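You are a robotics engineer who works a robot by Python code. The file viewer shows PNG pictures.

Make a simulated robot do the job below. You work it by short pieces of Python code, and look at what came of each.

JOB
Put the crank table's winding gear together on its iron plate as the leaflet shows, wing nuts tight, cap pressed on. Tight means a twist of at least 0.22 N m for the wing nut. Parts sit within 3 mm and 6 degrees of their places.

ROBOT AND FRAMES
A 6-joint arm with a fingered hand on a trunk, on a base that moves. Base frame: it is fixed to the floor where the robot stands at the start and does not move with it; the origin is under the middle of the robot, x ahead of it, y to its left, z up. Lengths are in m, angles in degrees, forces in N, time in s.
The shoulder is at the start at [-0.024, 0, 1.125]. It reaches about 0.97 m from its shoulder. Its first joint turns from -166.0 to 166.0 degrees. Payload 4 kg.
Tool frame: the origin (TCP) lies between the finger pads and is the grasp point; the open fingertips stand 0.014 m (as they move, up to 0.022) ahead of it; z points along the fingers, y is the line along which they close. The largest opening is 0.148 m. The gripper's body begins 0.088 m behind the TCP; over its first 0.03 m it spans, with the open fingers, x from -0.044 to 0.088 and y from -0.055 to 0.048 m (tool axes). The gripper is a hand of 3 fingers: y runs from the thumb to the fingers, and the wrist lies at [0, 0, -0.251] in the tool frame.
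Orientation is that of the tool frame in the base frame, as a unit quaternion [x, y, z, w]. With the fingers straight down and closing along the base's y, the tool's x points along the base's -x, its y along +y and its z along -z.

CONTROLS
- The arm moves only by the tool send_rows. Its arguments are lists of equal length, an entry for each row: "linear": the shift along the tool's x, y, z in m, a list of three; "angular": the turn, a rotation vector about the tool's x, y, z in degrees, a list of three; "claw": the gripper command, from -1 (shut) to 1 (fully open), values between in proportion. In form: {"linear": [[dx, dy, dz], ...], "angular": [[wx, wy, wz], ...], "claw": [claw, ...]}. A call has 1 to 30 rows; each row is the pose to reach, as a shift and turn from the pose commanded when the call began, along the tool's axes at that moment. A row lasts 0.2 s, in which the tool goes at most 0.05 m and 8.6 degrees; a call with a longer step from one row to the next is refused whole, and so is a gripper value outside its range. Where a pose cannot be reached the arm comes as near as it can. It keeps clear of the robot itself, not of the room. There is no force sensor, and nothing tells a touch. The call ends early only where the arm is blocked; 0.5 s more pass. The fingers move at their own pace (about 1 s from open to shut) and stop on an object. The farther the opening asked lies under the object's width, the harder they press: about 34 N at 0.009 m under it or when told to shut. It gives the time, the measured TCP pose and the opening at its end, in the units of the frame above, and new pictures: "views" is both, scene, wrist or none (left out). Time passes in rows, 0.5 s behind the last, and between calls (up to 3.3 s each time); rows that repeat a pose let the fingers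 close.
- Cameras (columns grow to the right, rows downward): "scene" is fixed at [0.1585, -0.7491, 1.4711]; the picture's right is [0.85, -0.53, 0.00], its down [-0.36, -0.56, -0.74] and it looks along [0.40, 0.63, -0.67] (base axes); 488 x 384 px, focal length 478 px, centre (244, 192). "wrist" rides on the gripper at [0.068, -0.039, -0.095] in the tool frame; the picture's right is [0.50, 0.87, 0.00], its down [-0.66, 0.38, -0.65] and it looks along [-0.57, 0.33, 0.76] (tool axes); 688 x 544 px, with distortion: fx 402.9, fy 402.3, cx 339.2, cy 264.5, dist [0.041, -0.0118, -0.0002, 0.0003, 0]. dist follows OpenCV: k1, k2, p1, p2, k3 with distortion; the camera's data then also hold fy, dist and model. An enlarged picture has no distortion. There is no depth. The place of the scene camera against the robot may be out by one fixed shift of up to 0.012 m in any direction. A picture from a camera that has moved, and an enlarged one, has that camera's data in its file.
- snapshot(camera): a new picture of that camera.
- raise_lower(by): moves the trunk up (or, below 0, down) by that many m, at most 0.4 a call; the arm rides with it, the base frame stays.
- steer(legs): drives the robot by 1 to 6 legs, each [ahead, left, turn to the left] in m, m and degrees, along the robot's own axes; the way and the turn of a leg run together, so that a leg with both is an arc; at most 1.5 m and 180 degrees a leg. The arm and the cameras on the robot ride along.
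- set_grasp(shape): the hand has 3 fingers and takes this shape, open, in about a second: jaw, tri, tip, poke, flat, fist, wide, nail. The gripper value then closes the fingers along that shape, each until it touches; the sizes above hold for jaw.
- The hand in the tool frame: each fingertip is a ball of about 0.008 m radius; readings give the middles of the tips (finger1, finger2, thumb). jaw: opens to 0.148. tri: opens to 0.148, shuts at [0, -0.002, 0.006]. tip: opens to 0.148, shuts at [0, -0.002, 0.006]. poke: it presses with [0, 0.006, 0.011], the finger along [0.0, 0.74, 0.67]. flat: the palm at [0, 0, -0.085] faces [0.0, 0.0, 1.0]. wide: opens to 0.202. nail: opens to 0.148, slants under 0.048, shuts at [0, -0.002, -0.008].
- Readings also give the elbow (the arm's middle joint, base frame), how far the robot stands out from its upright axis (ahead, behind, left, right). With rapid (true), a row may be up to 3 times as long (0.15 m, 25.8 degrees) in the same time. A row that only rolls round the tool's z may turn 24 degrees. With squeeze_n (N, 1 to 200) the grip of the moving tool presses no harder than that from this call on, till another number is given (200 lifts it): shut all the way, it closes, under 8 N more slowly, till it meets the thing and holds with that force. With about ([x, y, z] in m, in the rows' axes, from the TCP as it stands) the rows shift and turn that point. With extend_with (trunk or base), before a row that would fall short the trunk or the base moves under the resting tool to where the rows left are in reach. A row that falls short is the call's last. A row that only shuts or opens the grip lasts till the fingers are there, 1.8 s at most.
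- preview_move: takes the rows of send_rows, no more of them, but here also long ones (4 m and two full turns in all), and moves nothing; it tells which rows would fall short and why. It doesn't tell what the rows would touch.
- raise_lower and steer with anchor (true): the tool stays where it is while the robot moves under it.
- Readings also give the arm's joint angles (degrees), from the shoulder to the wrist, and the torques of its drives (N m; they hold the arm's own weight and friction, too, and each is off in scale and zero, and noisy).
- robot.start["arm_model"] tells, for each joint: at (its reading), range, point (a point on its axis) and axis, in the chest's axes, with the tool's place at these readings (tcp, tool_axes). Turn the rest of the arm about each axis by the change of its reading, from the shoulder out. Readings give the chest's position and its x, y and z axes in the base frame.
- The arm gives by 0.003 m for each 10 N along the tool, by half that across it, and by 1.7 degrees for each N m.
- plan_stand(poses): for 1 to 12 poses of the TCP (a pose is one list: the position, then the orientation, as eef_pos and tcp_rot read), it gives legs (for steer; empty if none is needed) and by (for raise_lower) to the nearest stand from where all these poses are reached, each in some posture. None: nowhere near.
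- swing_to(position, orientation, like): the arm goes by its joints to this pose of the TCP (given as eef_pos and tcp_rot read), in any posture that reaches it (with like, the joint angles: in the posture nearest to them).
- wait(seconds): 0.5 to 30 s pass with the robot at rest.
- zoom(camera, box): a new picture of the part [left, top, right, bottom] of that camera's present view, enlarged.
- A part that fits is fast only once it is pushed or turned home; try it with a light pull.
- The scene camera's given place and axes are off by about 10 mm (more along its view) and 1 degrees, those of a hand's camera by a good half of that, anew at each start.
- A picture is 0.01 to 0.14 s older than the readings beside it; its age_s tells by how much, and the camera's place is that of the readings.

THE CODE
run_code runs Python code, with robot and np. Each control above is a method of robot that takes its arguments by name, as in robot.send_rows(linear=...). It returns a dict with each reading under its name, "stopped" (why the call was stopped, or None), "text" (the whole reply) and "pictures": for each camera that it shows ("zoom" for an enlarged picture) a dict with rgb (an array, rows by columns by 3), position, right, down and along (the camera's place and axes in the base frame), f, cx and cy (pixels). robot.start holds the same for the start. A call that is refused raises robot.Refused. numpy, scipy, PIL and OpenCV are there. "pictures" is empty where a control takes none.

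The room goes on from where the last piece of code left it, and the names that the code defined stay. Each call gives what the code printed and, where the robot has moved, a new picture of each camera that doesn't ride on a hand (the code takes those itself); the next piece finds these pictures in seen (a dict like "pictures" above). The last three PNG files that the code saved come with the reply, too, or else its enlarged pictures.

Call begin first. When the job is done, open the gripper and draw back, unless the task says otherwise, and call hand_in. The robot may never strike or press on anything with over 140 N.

Request:
begin()

```text
The code runs in /workdir/runs/start0.
time_s: 0.0
eef_pos: [0.4087, 0.1345, 1.0097]
tcp_rot: [-0.001, 1.0, 0.0, -0.001]
opening: 0.1479
shape: jaw
fingertips: [[0.0714, 0.0409, 0.0072], [-0.071, 0.0419, 0.0053], [-0.0001, -0.0819, 0.0063]]
joint angles: [-18.3, 13.9, 0.0, 110.5, -3.2, 48.4, -69.8]
joint torques: [0.54, -17.13, 0.19, -5.47, 0.03, 0.03, -0.14]
elbow: [0.1427, 0.0396, 1.46]
trunk travel left (down, up): [-0.275, 0.042]
robot x, y, heading: [0.0025, 0.0018, 0.2]
stands out: [0.491, 0.278, 0.357, 0.26]
chest position: [-0.0541, 0.0001, 1.1297]
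chest axes: [[0.9912, 0.0, -0.1322], [0.0, 1.0, 0.0], [0.1322, 0.0, 0.9912]]
at 0 s; pictures: scene
```

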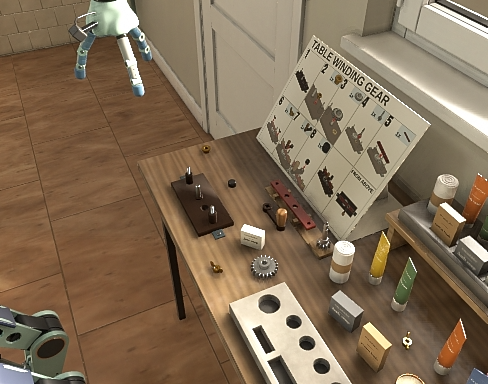

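```python
from PIL import Image
import json
print({k:v for k,v in robot.start.items() if k not in('pictures',)})
def save(p,name): Image.fromarray(p['rgb']).save(name)
r=robot.zoom(camera='scene',box=[250,30,440,240]); save(r['pictures']['zoom'],'a.png')
print({k:v for k,v in r['pictures']['zoom'].items() if k!='rgb'}, r['pictures']['zoom']['rgb'].shape)
r=robot.zoom(camera='scene',box=[160,135,350,295]); save(r['pictures']['zoom'],'b.png')
r=robot.snapshot(camera='wrist'); save(r['pictures']['wrist'],'c.png')
print({k:v for k,v in r['pictures']['wrist'].items() if k!='rgb'})
```

```text
{'stopped': None, 'text': 'time_s: 0.0\neef_pos: [0.4087, 0.1345, 1.0097]\ntcp_rot: [-0.001, 1.0, 0.0, -0.001]\nopening: 0.1479\nshape: jaw\nfingertips: [[0.0714, 0.0409, 0.0072], [-0.071, 0.0419, 0.0053], [-0.0001, -0.0819, 0.0063]]\njoint angles: [-18.3, 13.9, 0.0, 110.5, -3.2, 48.4, -69.8]\njoint torques: [0.54, -17.13, 0.19, -5.47, 0.03, 0.03, -0.14]\nelbow: [0.1427, 0.0396, 1.46]\ntrunk travel left (down, up): [-0.275, 0.042]\nrobot x, y, heading: [0.0025, 0.0018, 0.2]\nstands out: [0.491, 0.278, 0.357, 0.26]\nchest position: [-0.0541, 0.0001, 1.1297]\nchest axes: [[0.9912, 0.0, -0.1322], [0.0, 1.0, 0.0], [0.1322, 0.0, 0.9912]]', 'time_s': 0.0, 'eef_pos': [0.4087, 0.1345, 1.0097], 'tcp_rot': [-0.001, 1.0, 0.0, -0.001], 'opening': 0.1479, 'shape': 'jaw', 'fingertips': [[0.0714, 0.0409, 0.0072], [-0.071, 0.0419, 0.0053], [-0.0001, -0.0819, 0.0063]], 'joint angles': [-18.3, 13.9, 0.0, 110.5, -3.2, 48.4, -69.8], 'joint torques': [0.54, -17.13, 0.19, -5.47, 0.03, 0.03, -0.14], 'elbow': [0.1427, 0.0396, 1.46], 'trunk travel left (down, up)': [-0.275, 0.042], 'robot x, y, heading': [0.0025, 0.0018, 0.2], 'stands out': [0.491, 0.278, 0.357, 0.26], 'chest position': [-0.0541, 0.0001, 1.1297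], 'chest axes': [[0.9912, 0.0, -0.1322], [0.0, 1.0, 0.0], [0.1322, 0.0, 0.9912]], 'arm_model': {'at': [-18.26, 13.9, 0.0, 110.53, -3.18, 48.38, -69.77], 'range': [[-164.0, 164.0], [-84.0, 118.0], [0.0, 0.0], [2.0, 147.0], [-164.0, 164.0], [-115.0, 115.0], [-172.0, 172.0]], 'point': [[0.03, 0.0, -0.1675], [0.03, 0.0, 0.0], [0.0556, 0.0085, 0.109], [0.1505, 0.0397, 0.3543], [0.2575, 0.075, 0.3231], [0.4416, 0.1358, 0.1903], [0.4509, 0.1358, 0.1209]], 'axis': [[0.0, 0.0, -1.0], [-0.3133, 0.9497, 0.0], [0.0, 0.0, 0.0], [-0.3133, 0.9497, 0.0], [0.7833, 0.2584, -0.5654], [-0.3426, 0.9384, -0.0458], [0.1324, 0.0, -0.9912]], 'slides': [False, False, False, False, False, False, False], 'tcp': [0.4748, 0.1358, -0.0582], 'tool_axes': [[-0.9912, 0.0001, -0.1324], [0.0001, 1.0, 0.0], [0.1324, 0.0, -0.9912]]}}
{'position': array([ 0.1585, -0.7491,  1.4711]), 'right': array([ 0.8463, -0.5327,  0.    ]), 'down': array([-0.3555, -0.5648, -0.7447]), 'along': array([ 0.3967,  0.6303, -0.6674]), 'f': 874.6, 'cx': 59.3, 'cy': 296.2, 'age_s': 0.105} (384, 488, 3)
{'position': array([0.3407, 0.0953, 1.1026]), 'right': array([-5.005e-01,  8.657e-01, -7.000e-04]), 'down': array([0.6556, 0.3796, 0.6527]), 'along': array([ 0.5654,  0.3262, -0.7575]), 'f': 402.9, 'cx': 339.2, 'cy': 264.5, 'fy': 402.3, 'dist': array([ 0.041 , -0.0118, -0.0002,  0.0003,  0.    ]), 'model': 'radial', 'age_s': 0.125}
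at 0 s; pictures: a.png, b.png, c.png
```

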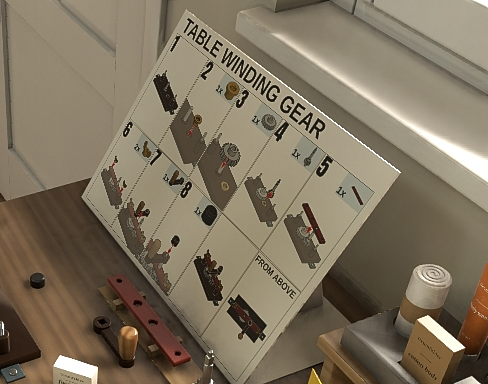

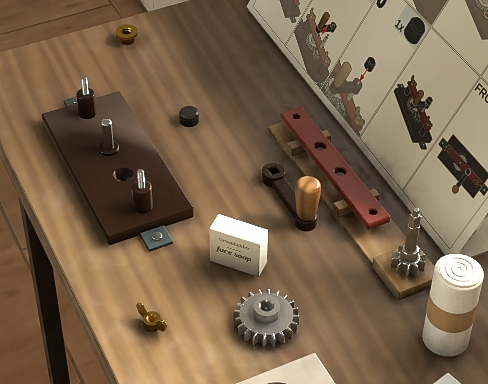

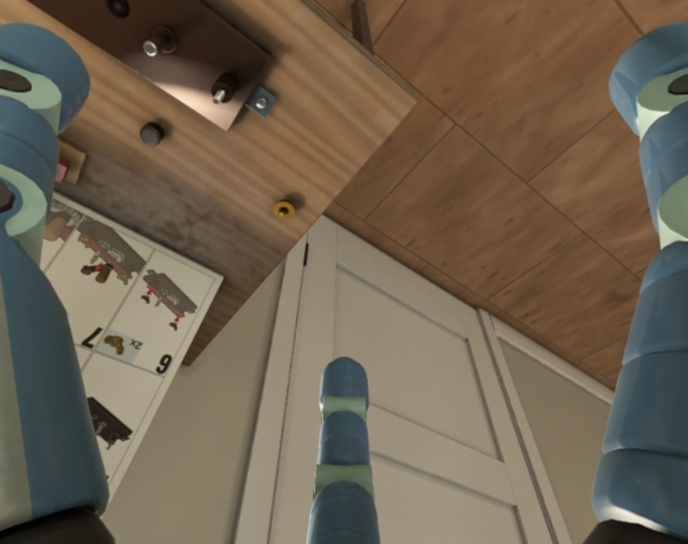

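```python
r=robot.zoom(camera='scene',box=[275,45,375,145]); save(r['pictures']['zoom'],'a.png')
r=robot.zoom(camera='scene',box=[255,105,355,205]); save(r['pictures']['zoom'],'b.png')
r=robot.zoom(camera='scene',box=[310,115,420,235]); save(r['pictures']['zoom'],'c.png')
```

```text
at 0 s; pictures: a.png, b.png, c.png
```

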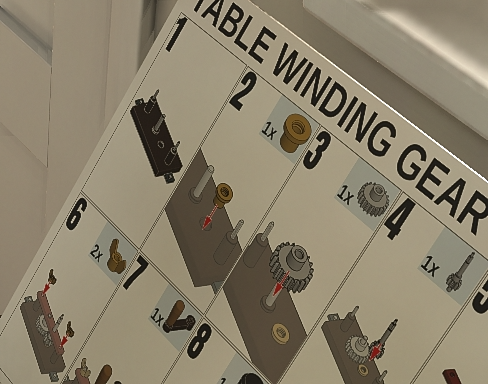

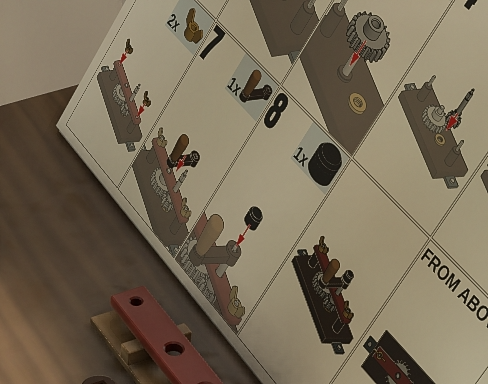

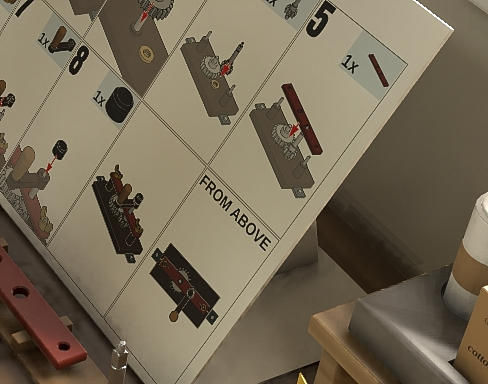

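```python
lib = r'''
import numpy as np, cv2, time
from PIL import Image, ImageDraw
from scipy.spatial.transform import Rotation as Rot
np.set_printoptions(precision=4,suppress=True,linewidth=160)
def save(p,name):
    Image.fromarray(p['rgb'] if isinstance(p,dict) else p).save(name)
def ray(p,u,v):
    if 'dist' in p and p.get('dist') is not None and np.any(np.array(p['dist'])!=0):
        K=np.array([[p['f'],0,p['cx']],[0,p.get('fy',p['f']),p['cy']],[0,0,1.]])
        x,y=cv2.undistortPoints(np.array([[[u,v]]],float),K,np.array(p['dist'],float))[0,0]
    else:
        x=(u-p['cx'])/p['f']; y=(v-p['cy'])/p.get('fy',p['f'])
    d=np.array(p['along'])+x*np.array(p['right'])+y*np.array(p['down'])
    return np.array(p['position'],float), d/np.linalg.norm(d)
def proj(p,X):
    X=np.atleast_2d(np.array(X,float))-np.array(p['position'])
    z=X@np.array(p['along']); x=X@np.array(p['right'])/z; y=X@np.array(p['down'])/z
    if 'dist' in p and p.get('dist') is not None:
        k1,k2,p1,p2,k3=p['dist']; r2=x*x+y*y; s=1+k1*r2+k2*r2*r2+k3*r2**3
        x,y=x*s+2*p1*x*y+p2*(r2+2*x*x), y*s+p1*(r2+2*y*y)+2*p2*x*y
    return np.c_[p['cx']+p['f']*x,p['cy']+p.get('fy',p['f'])*y].squeeze()
def onz(p,u,v,z):
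    o,d=ray(p,u,v); return o+d*(z-o[2])/d[2]
def tri(obs):
    A=np.zeros((3,3));b=np.zeros(3);R=[]
    for p,u,v in obs:
        o,d=ray(p,u,v);M=np.eye(3)-np.outer(d,d);A+=M;b+=M@o;R.append((o,M))
    X=np.linalg.solve(A,b)
    return X,np.array([np.linalg.norm(M@(X-o)) for o,M in R])
'''
open('lib.py','w').write(lib); exec(lib)
S0=robot.start['pictures']['scene']
W0=robot.snapshot(camera='wrist')['pictures']['wrist']
for n,a,b in [('bush',(206.3,148.5),(284,210)),('cap',(231.8,182),(151,134)),('stud',(188.5,168.5),(218,97)),('pin',(197.5,186),(150,48)),('corner',(138.5,161),(418,100))]:
    print(n,tri([(S0,*a),(W0,*b)]))
```

```text
bush (array([0.6105, 0.1706, 0.7031]), array([0.0103, 0.0103]))
cap (array([0.5943, 0.0142, 0.7063]), array([0.0112, 0.0112]))
stud (array([0.5044, 0.0643, 0.7541]), array([0.0118, 0.0118]))
pin (array([0.4973, 0.0052, 0.7472]), array([0.0108, 0.0108]))
corner (array([0.4342, 0.227 , 0.7009]), array([0.0139, 0.0139]))
at 0 s; pictures: none, as the robot has not moved
```

```python
lib2 = r'''
class St: pass
def upd(r):
    G.last=r
    if 'eef_pos' in r:
        G.p=np.array(r['eef_pos']); G.R=Rot.from_quat(r['tcp_rot'])
    return r
def sync():
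    G.cp=G.p.copy(); G.cR=G.R
def Rdown(yaw=0):
    return Rot.from_euler('z',yaw,degrees=True)*Rot.from_quat([0,1,0,0])
def yawof(R):
    m=R.as_matrix(); return np.degrees(np.arctan2(-m[1,0],-m[0,0]))
def status(r=None):
    r=r or G.last
    print('t',r['time_s'],'p',np.array(r['eef_pos']),'yaw %.1f'%yawof(G.R),'z-axis',G.R.as_matrix()[:,2].round(3),'open',r['opening'],'stop',r['stopped'],'q',r['joint angles'])
def rows(poses,claws,**kw):
    lin=[];ang=[]
    for p,R in poses:
        lin.append(G.cR.inv().apply(np.array(p)-G.cp).tolist()); ang.append((G.cR.inv()*R).as_rotvec(degrees=True).tolist())
    r=robot.send_rows(linear=lin,angular=ang,claw=[float(c) for c in claws],**kw)
    upd(r); G.claw=float(claws[-1])
    if r['stopped']:
        print('STOPPED:',r['stopped']); sync()
    else:
        G.cp=np.array(poses[-1][0],float); G.cR=poses[-1][1]
    return r
def move(p=None,R=None,claw=None,step=0.03,astep=7,hold=0,**kw):
    p=G.cp.copy() if p is None else np.array(p,float); R=G.cR if R is None else R
    claw=G.claw if claw is None else claw
    p0=G.cp.copy();R0=G.cR; rv=(R0.inv()*R).as_rotvec()
    n=int(max(1,np.ceil(np.linalg.norm(p-p0)/step-1e-6),np.ceil(np.degrees(np.linalg.norm(rv))/astep-1e-6)))
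    P=[(p0+(p-p0)*(i+1)/n,R0*Rot.from_rotvec(rv*(i+1)/n)) for i in range(n)]+[(p,R)]*hold
    while P:
        k=min(len(P),20 if astep>5 else 30)
        r=rows(P[:k],[claw]*k,**kw); P=P[k:]
        if r['stopped']: break
    return r
def rel(d,**kw): return move(G.cp+np.array(d),**kw)
def snap(name=None):
    p=robot.snapshot(camera='wrist')['pictures']['wrist']; p=dict(p); p['tp']=G.p.copy(); p['tR']=G.R
    if name: save(p,name)
    return p
def zoom(box,name=None,cam='wrist'):
    p=dict(robot.zoom(camera=cam,box=[int(round(b)) for b in box])['pictures']['zoom']); p['tp']=G.p.copy(); p['tR']=G.R
    if name: save(p,name)
    return p
'''
open('lib2.py','w').write(lib2); exec(lib2)
G=St(); upd(robot.start); sync(); G.claw=1.0
G.cR=Rdown(0)
W0=dict(W0); W0['tp']=G.p.copy(); W0['tR']=G.R
r=move([0.50,-0.08,1.0],Rdown(-30)); status()
print(r['text'])
W1=snap('a.png')
```

```text
t 2.2 p [ 0.5014 -0.079   0.9993] yaw -30.1 z-axis [-0.005  0.003 -1.   ] open 0.1479 stop None q [8.9, 24.4, 0.0, 94.3, 1.5, 54.0, -69.7]
time_s: 2.2
eef_pos: [0.5014, -0.079, 0.9993]
tcp_rot: [0.26, 0.966, 0.001, -0.003]
opening: 0.1479
shape: jaw
fingertips: [[0.0714, 0.0409, 0.0072], [-0.071, 0.0419, 0.0053], [-0.0001, -0.0819, 0.0063]]
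joint angles: [8.9, 24.4, 0.0, 94.3, 1.5, 54.0, -69.7]
joint torques: [0.98, -21.23, 0.07, -5.78, -0.04, -0.06, -0.08]
elbow: [0.2028, -0.0295, 1.4258]
joints allow a turn about the tool's z of: [240.0, -100.0]
trunk travel left (down, up): [-0.275, 0.042]
robot x, y, heading: [0.0025, 0.0018, 0.2]
stands out: [0.591, 0.278, 0.357, 0.26]
chest position: [-0.0542, 0.0004, 1.1297]
chest axes: [[0.9912, 0.0, -0.1321], [0.0, 1.0, -0.0002], [0.1321, 0.0002, 0.9912]]
at 2 s; pictures: scene, a.png
```

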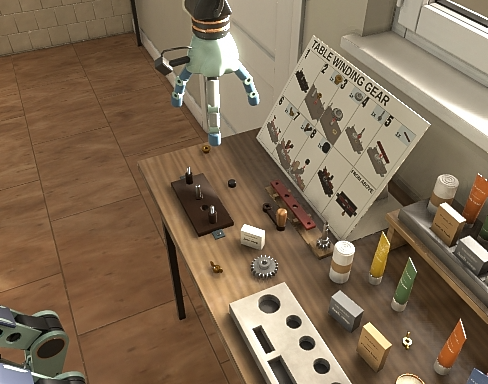

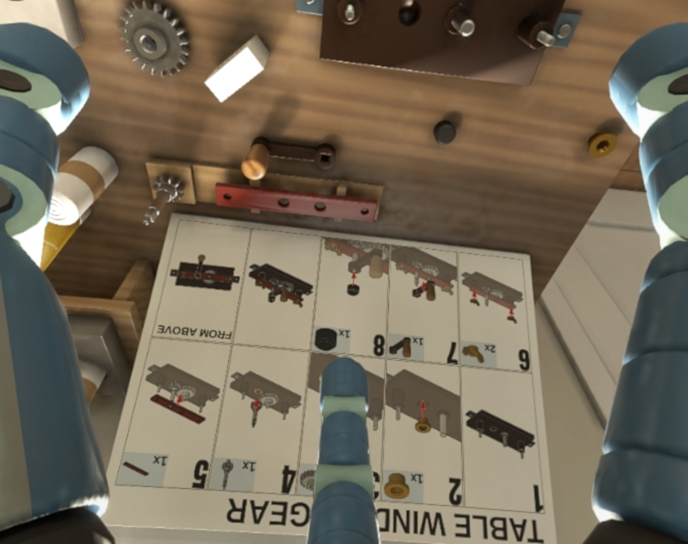

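```python
def zr(box,name):
    p=zoom(box); save(np.ascontiguousarray(p['rgb'][::-1,::-1]),name); return p
zr([370,360,550,510],'a.png'); zr([110,340,320,500],'b.png'); zr([150,220,330,350],'c.png')
```

```text
at 2 s; pictures: a.png, b.png, c.png
```

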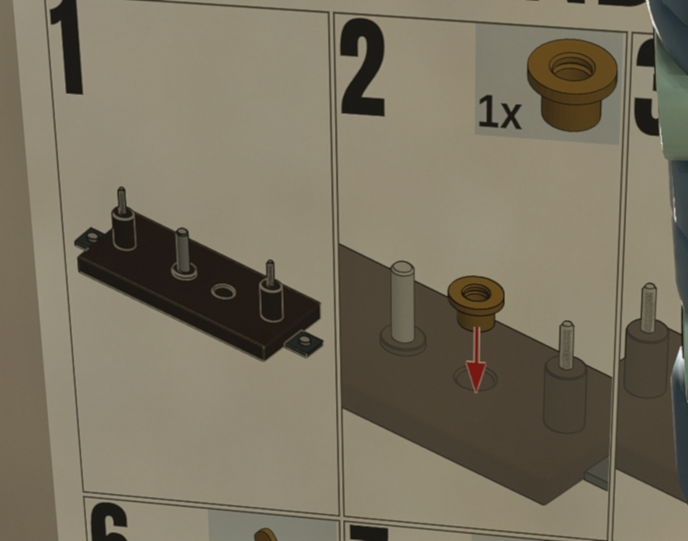

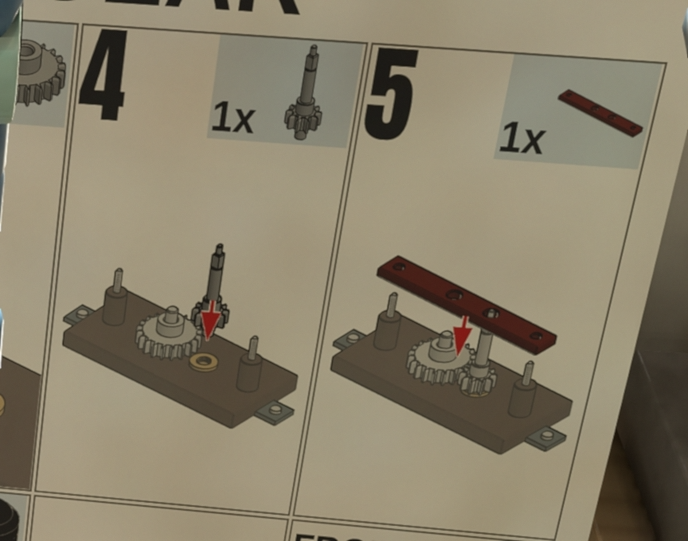

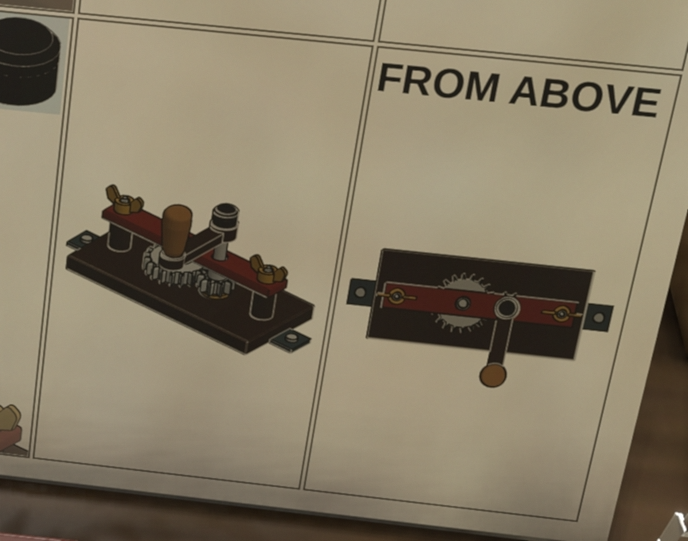

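```python
zr([385,235,535,365],'a.png'); zr([240,225,390,355],'b.png'); zr([160,235,250,305],'c.png')
```

```text
at 2 s; pictures: a.png, b.png, c.png
```

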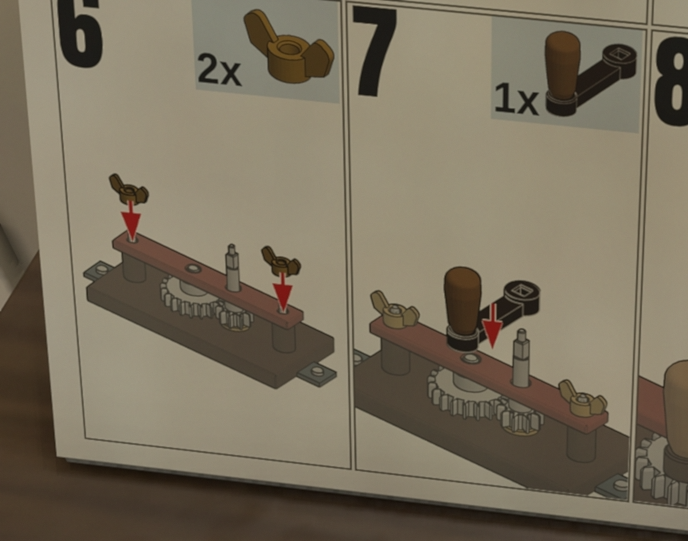

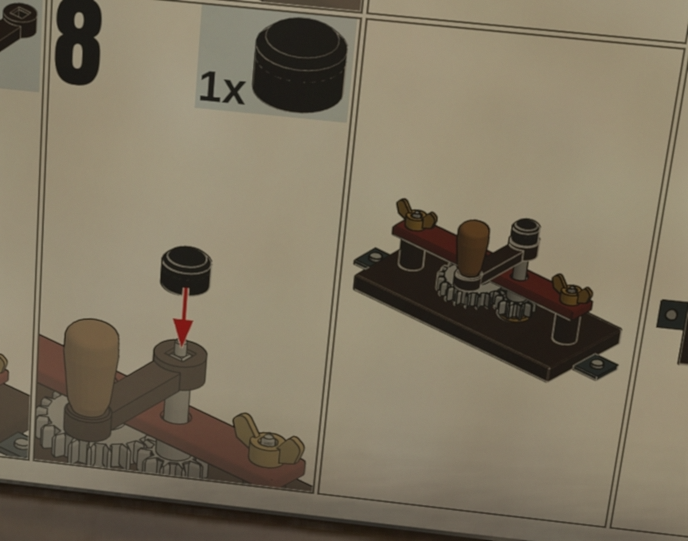

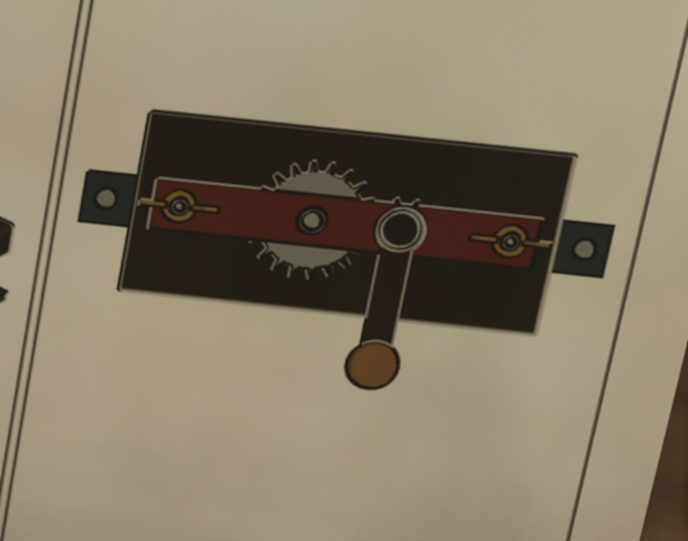

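```python
V=[W0,W1]
camT=np.array([0.068,-0.039,-0.095])
def tiltR(yaw,tilt):
    # tilt>0 : camera looks more straight down
    ax=np.array([0.5,0.866,0])
    return Rdown(yaw)*Rot.from_rotvec(ax*np.radians(tilt))
print((tiltR(-30,30)).apply([-0.57,0.33,0.76]))
for p,y,t in [([0.46,-0.08,0.93],-30,0),([0.47,-0.08,0.92],-30,25),([0.48,-0.22,0.93],-30,25),([0.47,0.05,0.92],-30,25)]:
    move(p,tiltR(y,t),hold=2); status(); V.append(snap())
for i,n in enumerate('abc'): save(V[3+i],n+'.png')
```

```text
[ 0.1904  0.0008 -0.9875]
t 3.4 p [ 0.4599 -0.0788  0.9287] yaw -29.9 z-axis [-0.002  0.001 -1.   ] open 0.1479 stop None q [9.4, 25.8, 0.0, 106.0, 1.9, 40.8, -70.8]
t 4.7 p [ 0.4693 -0.0788  0.9213] yaw -32.4 z-axis [-0.424  0.002 -0.906] open 0.1479 stop None q [7.6, 42.9, 0.0, 78.5, -2.2, 75.9, -66.8]
t 6.2 p [ 0.4796 -0.2195  0.9293] yaw -32.5 z-axis [-0.422  0.004 -0.907] open 0.1479 stop None q [20.2, 49.1, 0.0, 64.7, -5.7, 82.6, -78.6]
t 8.7 p [0.4688 0.0513 0.9189] yaw -32.5 z-axis [-0.424  0.003 -0.906] open 0.1479 stop None q [-4.9, 42.3, 0.0, 79.7, 1.6, 75.3, -55.7]
at 9 s; pictures: scene, a.png, b.png, c.png
```

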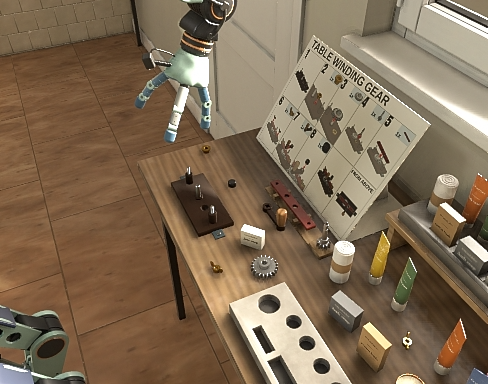

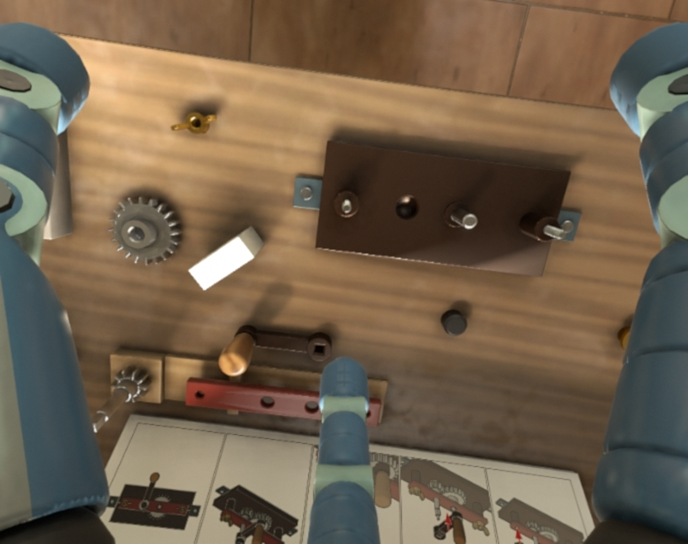

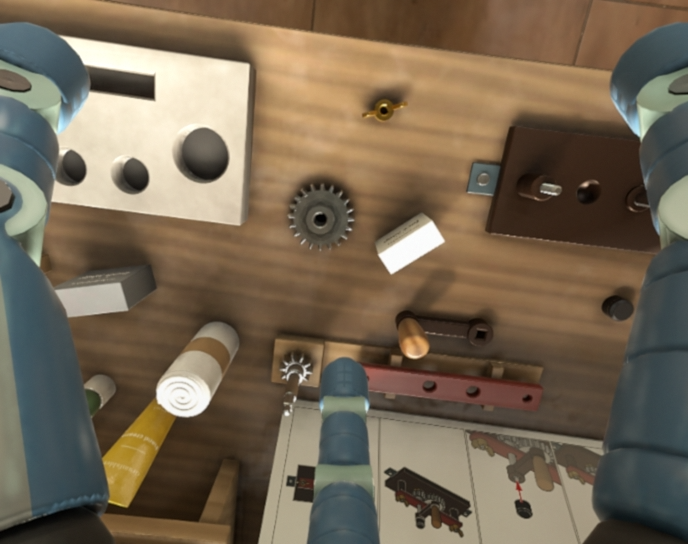

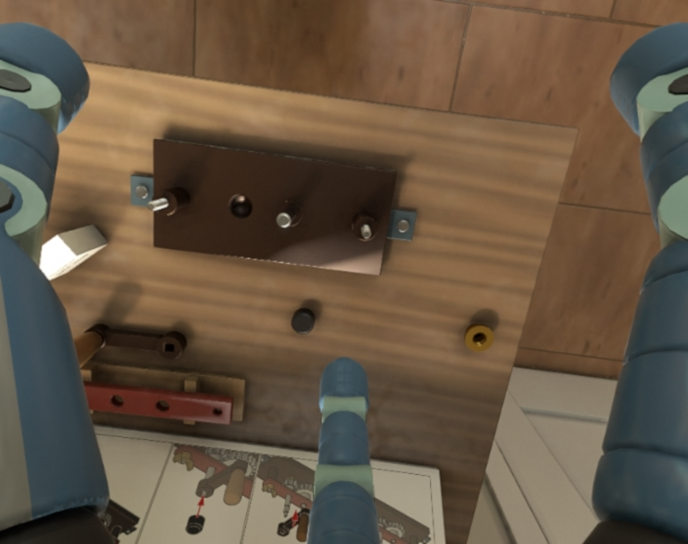

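```python
for p,y,t in [([0.52,-0.02,0.88],-30,10),([0.52,-0.06,0.90],10,10),([0.55,-0.08,0.90],45,10),([0.53,-0.02,0.90],-70,10),([0.55,0.0,0.90],-110,10),([0.55,-0.1,0.92],-70,20),([0.52,-0.15,0.90],-30,10),([0.50,-0.42,0.97],-30,15)]:
    move(p,tiltR(y,t),hold=2); status(); V.append(snap())
save(V[-1],'a.png'); save(V[8],'b.png'); save(V[10],'c.png')
```

```text
t 10.1 p [ 0.5196 -0.0184  0.8795] yaw -30.5 z-axis [-0.172 -0.001 -0.985] open 0.1479 stop None q [1.8, 42.3, 0.0, 83.7, -0.2, 56.3, -61.7]
t 11.8 p [ 0.5214 -0.0584  0.899 ] yaw 9.4 z-axis [-0.133 -0.107 -0.985] open 0.1479 stop None q [3.1, 39.5, 0.0, 85.8, -7.7, 54.8, -98.1]
t 13.3 p [ 0.5509 -0.0789  0.8995] yaw 44.7 z-axis [-0.047 -0.168 -0.985] open 0.1479 stop None q [3.7, 40.5, 0.0, 83.5, -11.9, 51.1, -131.1]
t 17.2 p [ 0.5303 -0.0192  0.8983] yaw -70.3 z-axis [-0.129  0.107 -0.986] open 0.1479 stop None q [4.6, 40.7, 0.0, 83.1, 7.4, 56.8, -29.1]
t 18.9 p [0.5505 0.0002 0.8995] yaw -110.3 z-axis [-0.03   0.168 -0.985] open 0.1479 stop None q [4.1, 40.0, 0.0, 84.5, 13.0, 51.2, 7.3]
t 20.7 p [ 0.5506 -0.0986  0.919 ] yaw -71.5 z-axis [-0.259  0.22  -0.94 ] open 0.1479 stop None q [13.8, 50.8, 0.0, 61.2, 10.7, 78.8, -37.6]
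t 22.3 p [ 0.5199 -0.1484  0.8985] yaw -30.2 z-axis [-0.176  0.004 -0.984] open 0.1479 stop None q [14.5, 43.4, 0.0, 78.0, -0.5, 61.1, -74.5]
t 24.9 p [ 0.4991 -0.414   0.9681] yaw -30.8 z-axis [-0.25   0.001 -0.968] open 0.1479 stop None q [36.0, 74.9, 0.0, 4.4, -4.2, 106.2, -97.0]
at 25 s; pictures: scene, a.png, b.png, c.png
```

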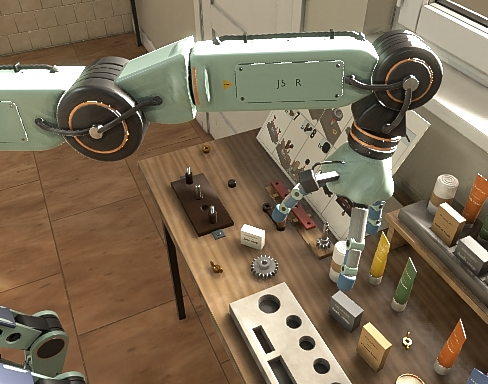

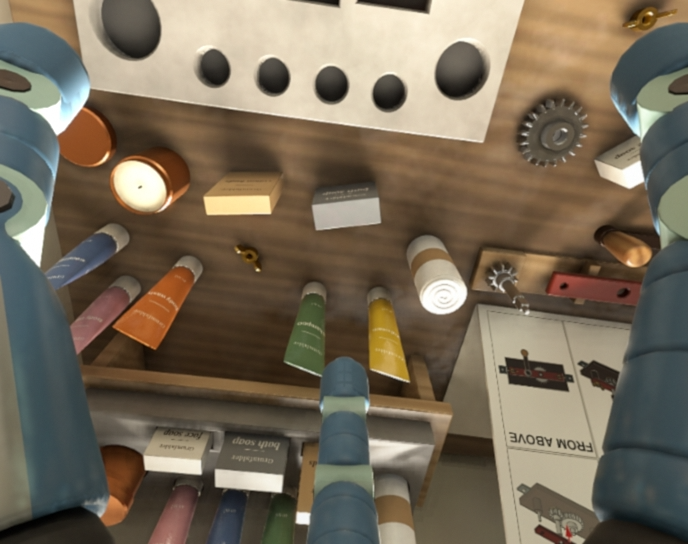

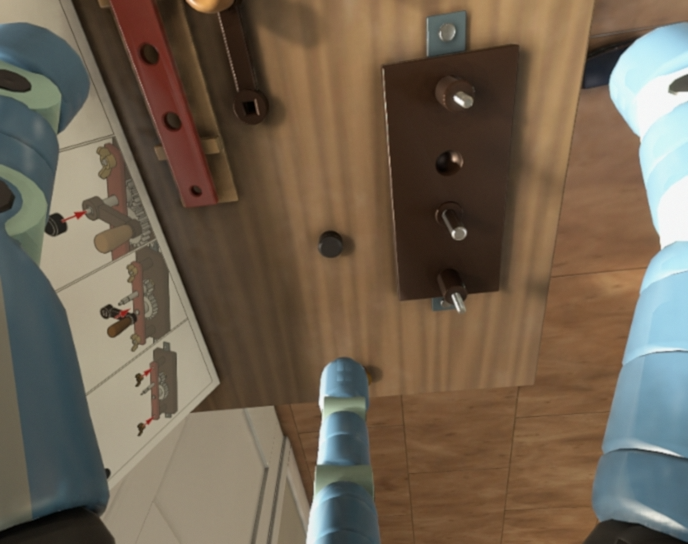

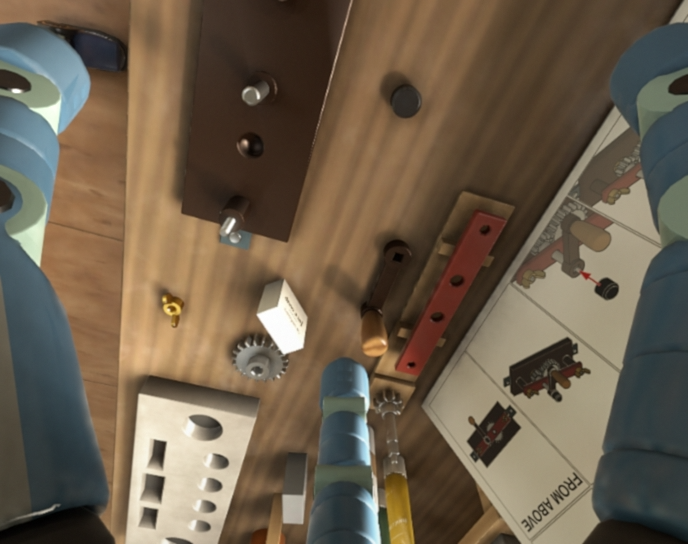

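```python
move([0.47,-0.1,0.97],tiltR(-30,0)); status()
import pickle
pickle.dump(V,open('V.pkl','wb'))
def camR(p): return np.c_[p['right'],p['down'],p['along']]
for p in V[:6]:
    print(p['tR'].inv().apply(p['position']-p['tp']), (p['tR'].inv().as_matrix()@camR(p))[:,2])
# mask of the fingers: pixel std over views
st=np.stack([p['rgb'].astype(float) for p in V])
mask=np.ones((544,688),np.uint8)*255
cv2.fillPoly(mask,[np.array([(0,15),(70,25),(100,80),(70,150),(55,260),(115,490),(120,544),(0,544)]),np.array([(688,15),(630,30),(600,80),(630,150),(645,250),(615,330),(580,520),(580,544),(688,544)]),np.array([(310,350),(378,350),(390,544),(298,544)])],0)
sift=cv2.SIFT_create(nfeatures=4000,contrastThreshold=0.015)
F=[]
for p in V:
    g=cv2.cvtColor(p['rgb'],cv2.COLOR_RGB2GRAY)
    k,d=sift.detectAndCompute(g,mask); 
    F.append((np.array([x.pt for x in k]),d)); 
print([len(f[0]) for f in F])
```

```text
t 27.8 p [ 0.4701 -0.092   0.9678] yaw -29.9 z-axis [ 0.003 -0.003 -1.   ] open 0.1479 stop None q [10.9, 23.3, 0.0, 102.9, 1.8, 46.1, -72.1]
[ 0.0683 -0.0391 -0.0928] [-0.5676  0.3251  0.7564]
[ 0.0694 -0.0409 -0.0936] [-0.5695  0.3263  0.7545]
[ 0.0677 -0.0404 -0.0954] [-0.5683  0.3271  0.755 ]
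[ 0.0672 -0.0383 -0.0935] [-0.5681  0.3266  0.7554]
[ 0.0676 -0.0402 -0.0945] [-0.567   0.3263  0.7563]
[ 0.0677 -0.0397 -0.0951] [-0.5686  0.3279  0.7545]
[732, 1653, 1472, 988, 1005, 735, 921, 1003, 849, 1107, 1070, 1100, 1269, 1127]
at 28 s; pictures: scene
```

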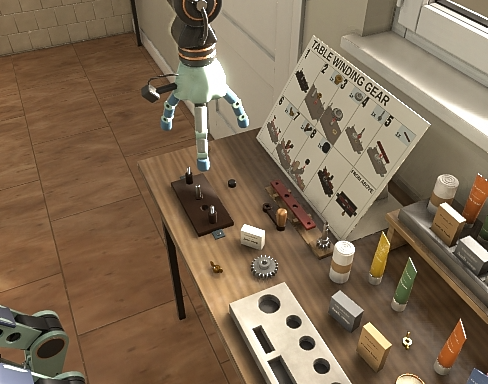

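```python
from scipy.optimize import least_squares
from scipy.sparse import lil_matrix
import itertools
r=upd(robot.wait(seconds=0.5)); status(); print(r.keys()); sync()
def build_tracks(V,F,thr=0.006):
    bf=cv2.BFMatcher()
    par={}
    def find(a):
        while par.setdefault(a,a)!=a: a=par[a]
        return a
    for i,j in itertools.combinations(range(len(V)),2):
        m=bf.knnMatch(F[i][1],F[j][1],k=2)
        g=[a for a,b in m if a.distance<0.72*b.distance]
        for a in g:
            X,res=tri([(V[i],*F[i][0][a.queryIdx]),(V[j],*F[j][0][a.trainIdx])])
            if res.max()<thr and 0.65<X[2]<1.1 and 0.35<X[0]<1.0:
                par[find((i,a.queryIdx))]=find((j,a.trainIdx))
    T={}
    for a in list(par): T.setdefault(find(a),[]).append(a)
    out=[]
    for t in T.values():
        if len(t)>=3 and len(set(a[0] for a in t))==len(t):
            X,res=tri([(V[i],*F[i][0][k]) for i,k in t])
            if res.max()<thr*1.5: out.append(([(i,*F[i][0][k]) for i,k in t],X))
    return out
T=build_tracks(V,F); print(len(T),np.bincount([o[0] for t in T for o in t[0]]))
```

```text
t 28.3 p [ 0.47   -0.0924  0.9678] yaw -29.8 z-axis [ 0.004  0.001 -1.   ] open 0.1479 stop None q [11.0, 23.3, 0.0, 102.8, 2.0, 46.3, -72.4]
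dict_keys(['stopped', 'text', 'time_s', 'eef_pos', 'tcp_rot', 'opening', 'shape', 'fingertips', 'joint angles', 'joint torques', 'elbow', 'trunk travel left (down, up)', 'robot x, y, heading', 'stands out', 'chest position', 'chest axes', 'pictures'])
658 [101 336 336 270 151 137 230 263 148 248 179 233 295  40]
at 28 s; pictures: scene
```

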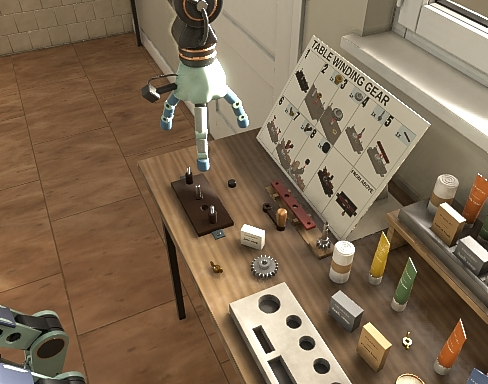

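```python
def orth(M):
    u,s,vt=np.linalg.svd(M); return u@vt
K0=np.array([[402.9,0,339.2],[0,402.3,264.5],[0,0,1]]); D0=np.array([0.041,-0.0118,-0.0002,0.0003,0])
def BA(V,T,sp=0.0007,sa=0.15,h0=None,fixh=False):
    n=len(V); m=len(T)
    vi=np.array([o[0] for t in T for o in t[0]]); pi=np.array([k for k,t in enumerate(T) for o in t[0]])
    uv=np.array([o[1:] for t in T for o in t[0]],float)
    xy=cv2.undistortPoints(uv[:,None],K0,D0)[:,0]
    P=np.array([v['position'] for v in V]); Rm=np.array([orth(camR(v)) for v in V])
    def cams(x):
        h=x[:6]; d=x[6:6+6*n].reshape(n,6)
        Rc=Rm@Rot.from_rotvec(h[3:]).as_matrix()@Rot.from_rotvec(d[:,3:]).as_matrix()
        Pc=P+Rm@h[:3]+d[:,:3]
        return Pc,Rc,d
    def f(x):
        Pc,Rc,d=cams(x); X=x[6+6*n:].reshape(m,3)
        q=np.einsum('nji,nj->ni',Rc[vi],X[pi]-Pc[vi])
        e=(q[:,:2]/q[:,2:]-xy)*402/0.4
        e=e/np.sqrt(np.sqrt(1+(e**2).sum(1,keepdims=True)/4))
        return np.r_[e.ravel(),(d/np.r_[[sp]*3,[np.radians(sa)]*3]).ravel()]
    x0=np.r_[np.zeros(6+6*n),np.array([t[1] for t in T]).ravel()]
    N=len(vi); S=lil_matrix((2*N+6*n,len(x0)),dtype=int)
    for k in range(N):
        S[2*k:2*k+2,:6]=1; S[2*k:2*k+2,6+6*vi[k]:12+6*vi[k]]=1; S[2*k:2*k+2,6+6*n+3*pi[k]:9+6*n+3*pi[k]]=1
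    for k in range(6*n): S[2*N+k,6+k]=1
    from scipy.optimize._numdiff import approx_derivative, group_columns
    from scipy.sparse.linalg import spsolve
    import scipy.sparse as sps
    S=S.tocsr(); grp=group_columns(S); x=x0; lam=1e-4
    for it in range(40):
        r=f(x); J=approx_derivative(f,x,method='2-point',abs_step=1e-7,sparsity=(S,grp)); H=(J.T@J).tocsc()
        while True:
            dx=spsolve(H+lam*sps.diags(H.diagonal()).tocsc(),-J.T@r)
            if (f(x+dx)**2).sum()<=(r**2).sum() or lam>1e3: break
            lam*=10
        x=x+dx; lam=max(lam/10,1e-12)
        if abs(dx[:6+6*n]).max()<1e-6: break
    Pc,Rc,d=cams(x); r=f(x)
    print('it',it,'med px',np.median(np.abs(r[:2*N]))*0.4)
    return x[:6],d,Pc,Rc,x[6+6*n:].reshape(m,3)
h,d,Pc,Rc,X=BA(V,T)
print(h[:3]*1000,np.degrees(h[3:])); print(np.c_[d[:,:3]*1000,np.degrees(d[:,3:])].round(2))
print(np.histogram(X[:,2],bins=np.arange(0.68,0.76,0.002)))
```

```text
it 26 med px 0.1513801117328251
[-0.0472  6.9978  3.9232] [ 0.1255 -0.753  -0.5698]
[[ 0.12  0.02  0.1  -0.1  -0.06  0.07]
 [ 1.72  0.55  0.68  0.1  -0.04  0.11]
 [ 0.73  0.64  0.31  0.11 -0.   -0.05]
 [ 1.16 -2.8   0.51  0.3   0.29 -0.03]
 [ 0.64  0.06 -0.5  -0.03  0.1   0.05]
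 [ 0.1  -0.38 -0.3   0.02 -0.17 -0.01]
 [-1.43  0.14 -0.55  0.08 -0.02 -0.08]
 [-1.85  0.5  -0.66 -0.19 -0.2  -0.11]
 [ 0.33  0.16 -0.44  0.01 -0.09 -0.09]
 [-0.49  0.48 -0.37 -0.   -0.   -0.01]
 [ 0.17  0.25 -0.26  0.    0.01  0.06]
 [-0.28  0.36  0.74 -0.09  0.08  0.04]
 [-0.67  0.16 -0.13 -0.05  0.02 -0.01]
 [-0.16  0.01  0.93 -0.16  0.1   0.06]]
(array([ 0,  0,  0,  0,  0,  0,  0,  0,  2,  0,  2,  1,  5,  8, 42, 65, 24, 15, 12, 18, 17, 24, 13, 15,  6, 14, 10, 11,  5,  9,  9, 10,  8,  5, 11,  9,  5, 18,
       16]), array([0.68 , 0.682, 0.684, 0.686, 0.688, 0.69 , 0.692, 0.694, 0.696, 0.698, 0.7  , 0.702, 0.704, 0.706, 0.708, 0.71 , 0.712, 0.714, 0.716, 0.718, 0.72 ,
       0.722, 0.724, 0.726, 0.728, 0.73 , 0.732, 0.734, 0.736, 0.738, 0.74 , 0.742, 0.744, 0.746, 0.748, 0.75 , 0.752, 0.754, 0.756, 0.758]))
at 28 s; pictures: none, as the robot has not moved
```

```python
G.h=h.copy()
def corr(p):
    q=dict(p)
    if q.get('corrected'): return q
    R=orth(camR(p)); q['raw']=(np.array(p['position']),R)
    q['position']=np.array(p['position'])+R@G.h[:3]; R2=R@Rot.from_rotvec(G.h[3:]).as_matrix()
    q['right'],q['down'],q['along']=R2.T; q['corrected']=True
    return q
VR=[]
for v,P_,R_ in zip(V,Pc,Rc):
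    q=dict(v); q['position']=P_; q['right'],q['down'],q['along']=R_.T; q['corrected']=True; VR.append(q)
_snap=snap; _zoom=zoom
def snap(name=None): return corr(_snap(name))
def zoom(box,name=None,cam='wrist'):
    p=_zoom(box,name,cam); return corr(p) if cam=='wrist' else p
def zoomat(X,size,name=None,full=None):
    full=full or snap()
    c=proj(full,X); w=size*full['f']/np.dot(np.array(X)-full['position'],full['along']); w=max(w,688/8); hh=w*544/688
    l=np.clip(c[0]-w/2,0,688-w); t=np.clip(c[1]-hh/2,0,544-hh)
    return zoom([l,t,l+w,t+hh],name)
for n,ob in dict(
 hole=[(4,588,192),(5,241,205),(8,449,162),(10,250,145),(3,406,207)],
 pin=[(5,284,220),(8,459,233),(10,250,97),(3,469,221)],
 studL=[(5,366,233),(8,460,308),(3,565,234)],
 studR=[(5,153,207),(8,467,103),(10,235,236),(4,558,190)],
 cap=[(3,454,323),(5,302,321),(8,330,244),(10,406,101),(4,621,309)],
 gear=[(3,135,233),(4,319,219),(10,256,371),(13,564,133)],
 nut1=[(3,195,123),(4,384,110),(13,648,17)],
 crank=[(3,319,349),(4,480,335),(5,171,347),(8,251,107),(10,398,255)],
 ).items():
    print(n,*tri([(VR[i],u,v) for i,u,v in ob]))
print(onz(VR[13],248,255,0.72),onz(VR[5],479,338,0.724))
```

```text
hole [ 0.4877 -0.0315  0.7228] [0.0006 0.0005 0.0001 0.0004 0.0007]
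pin [0.4928 0.0066 0.7578] [0.0006 0.0002 0.0006 0.0003]
studL [0.4999 0.065  0.767 ] [0.001  0.0018 0.0026]
studR [ 0.4845 -0.0783  0.7684] [0.0012 0.002  0.0054 0.0023]
cap [0.5869 0.0143 0.7182] [0.     0.0006 0.0013 0.0008 0.0012]
gear [ 0.5078 -0.2386  0.7342] [0.0006 0.0013 0.0011 0.0016]
nut1 [ 0.4273 -0.191   0.7207] [0.0004 0.0004 0.0007]
crank [ 0.6116 -0.1003  0.7192] [0.0007 0.0009 0.0001 0.0011 0.0007]
[ 0.6252 -0.5095  0.72  ] [0.5973 0.1629 0.724 ]
at 28 s; pictures: none, as the robot has not moved
```

```python
move([0.43,-0.01,0.85],tiltR(-30,0),hold=2); status()
A=snap()
A1=zoomat([0.488,-0.012,0.735],0.09,'a.png',A); A2=zoomat([0.498,0.066,0.745],0.08,'b.png',A); A3=zoomat([0.484,-0.08,0.745],0.08,'c.png',A)
print({k:v for k,v in A1.items() if k!='rgb'})
```

```text
t 29.9 p [ 0.428  -0.0112  0.8507] yaw -30.4 z-axis [-0.001 -0.004 -1.   ] open 0.1479 stop None q [1.3, 31.3, 0.0, 114.8, 0.0, 26.3, -60.9]
{'position': array([ 0.3578, -0.0115,  0.9457]), 'right': array([ 0.0065,  0.9998, -0.0189]), 'down': array([0.7576, 0.0074, 0.6527]), 'along': array([ 0.6527, -0.0185, -0.7574]), 'f': 1869.9, 'cx': 312.5, 'cy': 567.0, 'age_s': 0.128, 'tp': array([ 0.428 , -0.0112,  0.8507]), 'tR': Rotation.from_matrix(array([[-0.8627,  0.5057, -0.001 ],
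                            [ 0.5057,  0.8627, -0.0039],
                            [-0.001 , -0.0039, -1.    ]])), 'raw': (array([ 0.3499, -0.0114,  0.9441]), array([[ 0.0054,  0.7561,  0.6544],
       [ 1.    , -0.0025, -0.0054],
       [-0.0024,  0.6545, -0.7561]])), 'corrected': True}
at 30 s; pictures: scene, a.png, b.png, c.png
```

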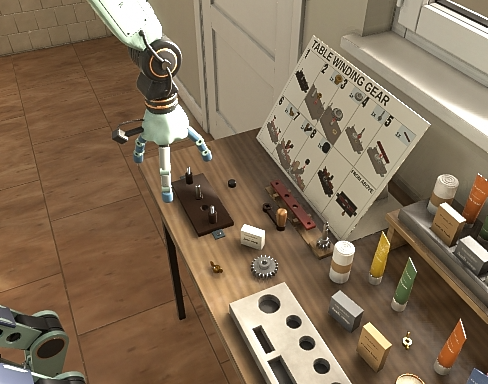

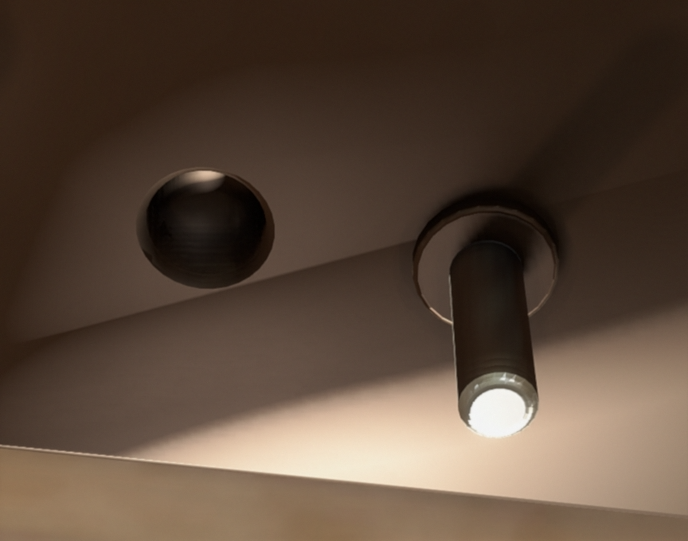

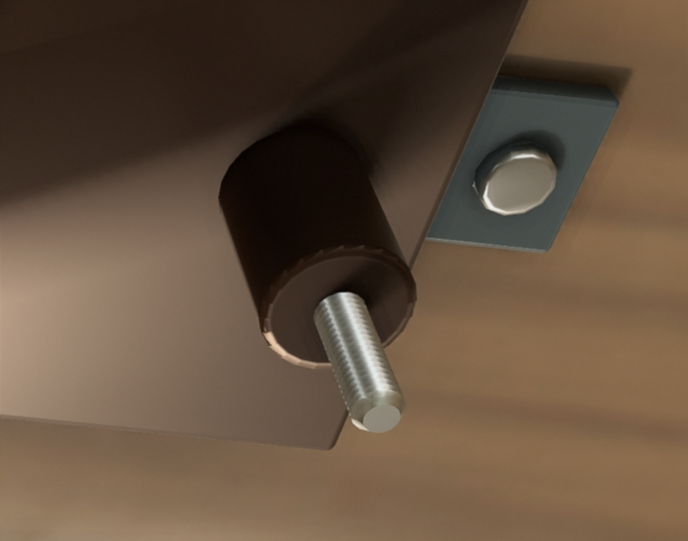

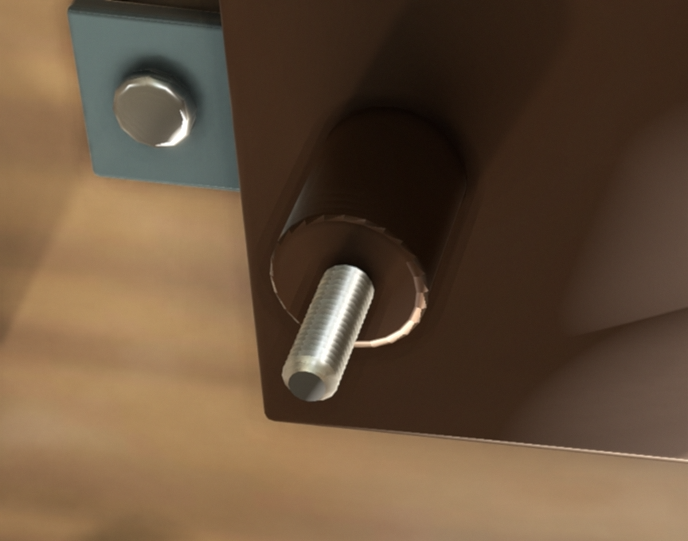

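```python
move([0.52,-0.01,0.85],tiltR(-30,18),hold=2); status()
B=snap()
B1=zoomat([0.488,-0.012,0.735],0.09,'a.png',B); B2=zoomat([0.498,0.066,0.745],0.08,'b.png',B); B3=zoomat([0.484,-0.08,0.745],0.08,'c.png',B)
```

```text
t 31.0 p [ 0.5191 -0.0111  0.8501] yaw -31.7 z-axis [-0.311  0.001 -0.95 ] open 0.1479 stop None q [1.1, 50.8, 0.0, 73.3, -0.2, 66.4, -60.6]
at 31 s; pictures: scene, a.png, b.png, c.png
```

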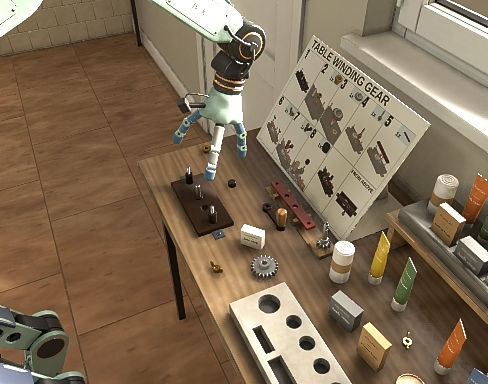

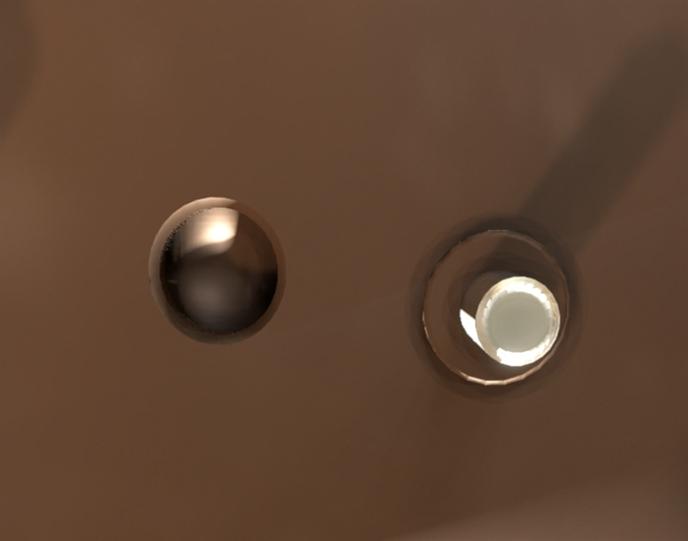

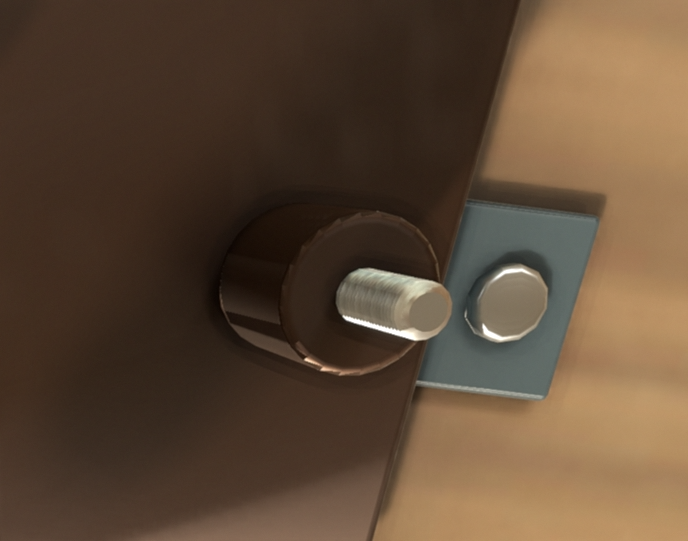

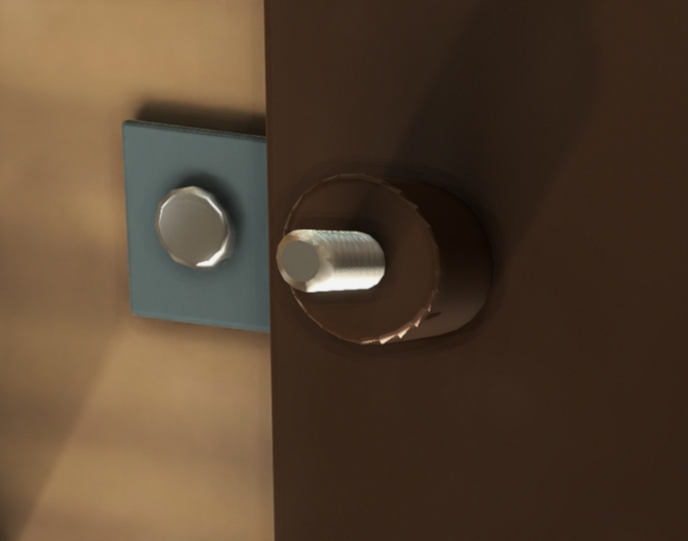

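```python
def dia(p,X,w): return w*np.dot(np.array(X)-p['position'],p['along'])/p['f']*1000
for n,ob,w in [('hole',[(A1,205.5,227.5),(B1,217.5,270)],136),('collar',[(A1,486,267),(B1,496,307)],146),('pin',[(A1,496.5,412),(B1,518,321)],83),
  ('studL',[(A2,381.5,417.5),(B2,430.5,311)],58),('postL',[(A2,338,308),(B2,360,292)],158),('studR',[(A3,305,386),(B3,299,262)],60),('postR',[(A3,349,281),(B3,361,258)],158),
  ('screwL',[(A2,517,184),(B2,508,303)],80),('screwR',[(A3,153,111),(B3,192,226)],78)]:
    X_,res=tri(ob); print(n,X_,res,dia(ob[1][0],X_,w))
move([0.55,0.10,0.84],tiltR(-30,0),hold=2); status()
C=snap('c.png')
C1=zoomat([0.597,0.163,0.72],0.05,'a.png',C); C2=zoomat([0.587,0.0143,0.716],0.05,'b.png',C)
```

```text
hole [ 0.4885 -0.0302  0.7235] [0.0009 0.0009] 18.653542888755553
collar [0.4932 0.008  0.7258] [0.0009 0.0009] 19.951372552759146
pin [0.4932 0.0077 0.7593] [0.001 0.001] 9.775534006313064
studL [0.5002 0.0654 0.7699] [0.001 0.001] 6.00192901880253
postL [0.4999 0.0652 0.7499] [0.0009 0.0009] 17.975674901330823
studR [ 0.4831 -0.0776  0.7692] [0.0008 0.0008] 6.158852881470081
postR [ 0.4828 -0.0774  0.7489] [0.0008 0.0008] 17.881272111730116
screwL [0.5041 0.0968 0.7167] [0.0008 0.0008] 10.524003546333962
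screwR [ 0.479  -0.1091  0.7156] [0.0007 0.0007] 10.145492459579833
t 32.4 p [0.5507 0.0979 0.8394] yaw -30.4 z-axis [-0.002 -0.008 -1.   ] open 0.1479 stop None q [-9.9, 45.8, 0.0, 84.5, -2.4, 42.6, -48.0]
at 32 s; pictures: scene, c.png, a.png, b.png
```

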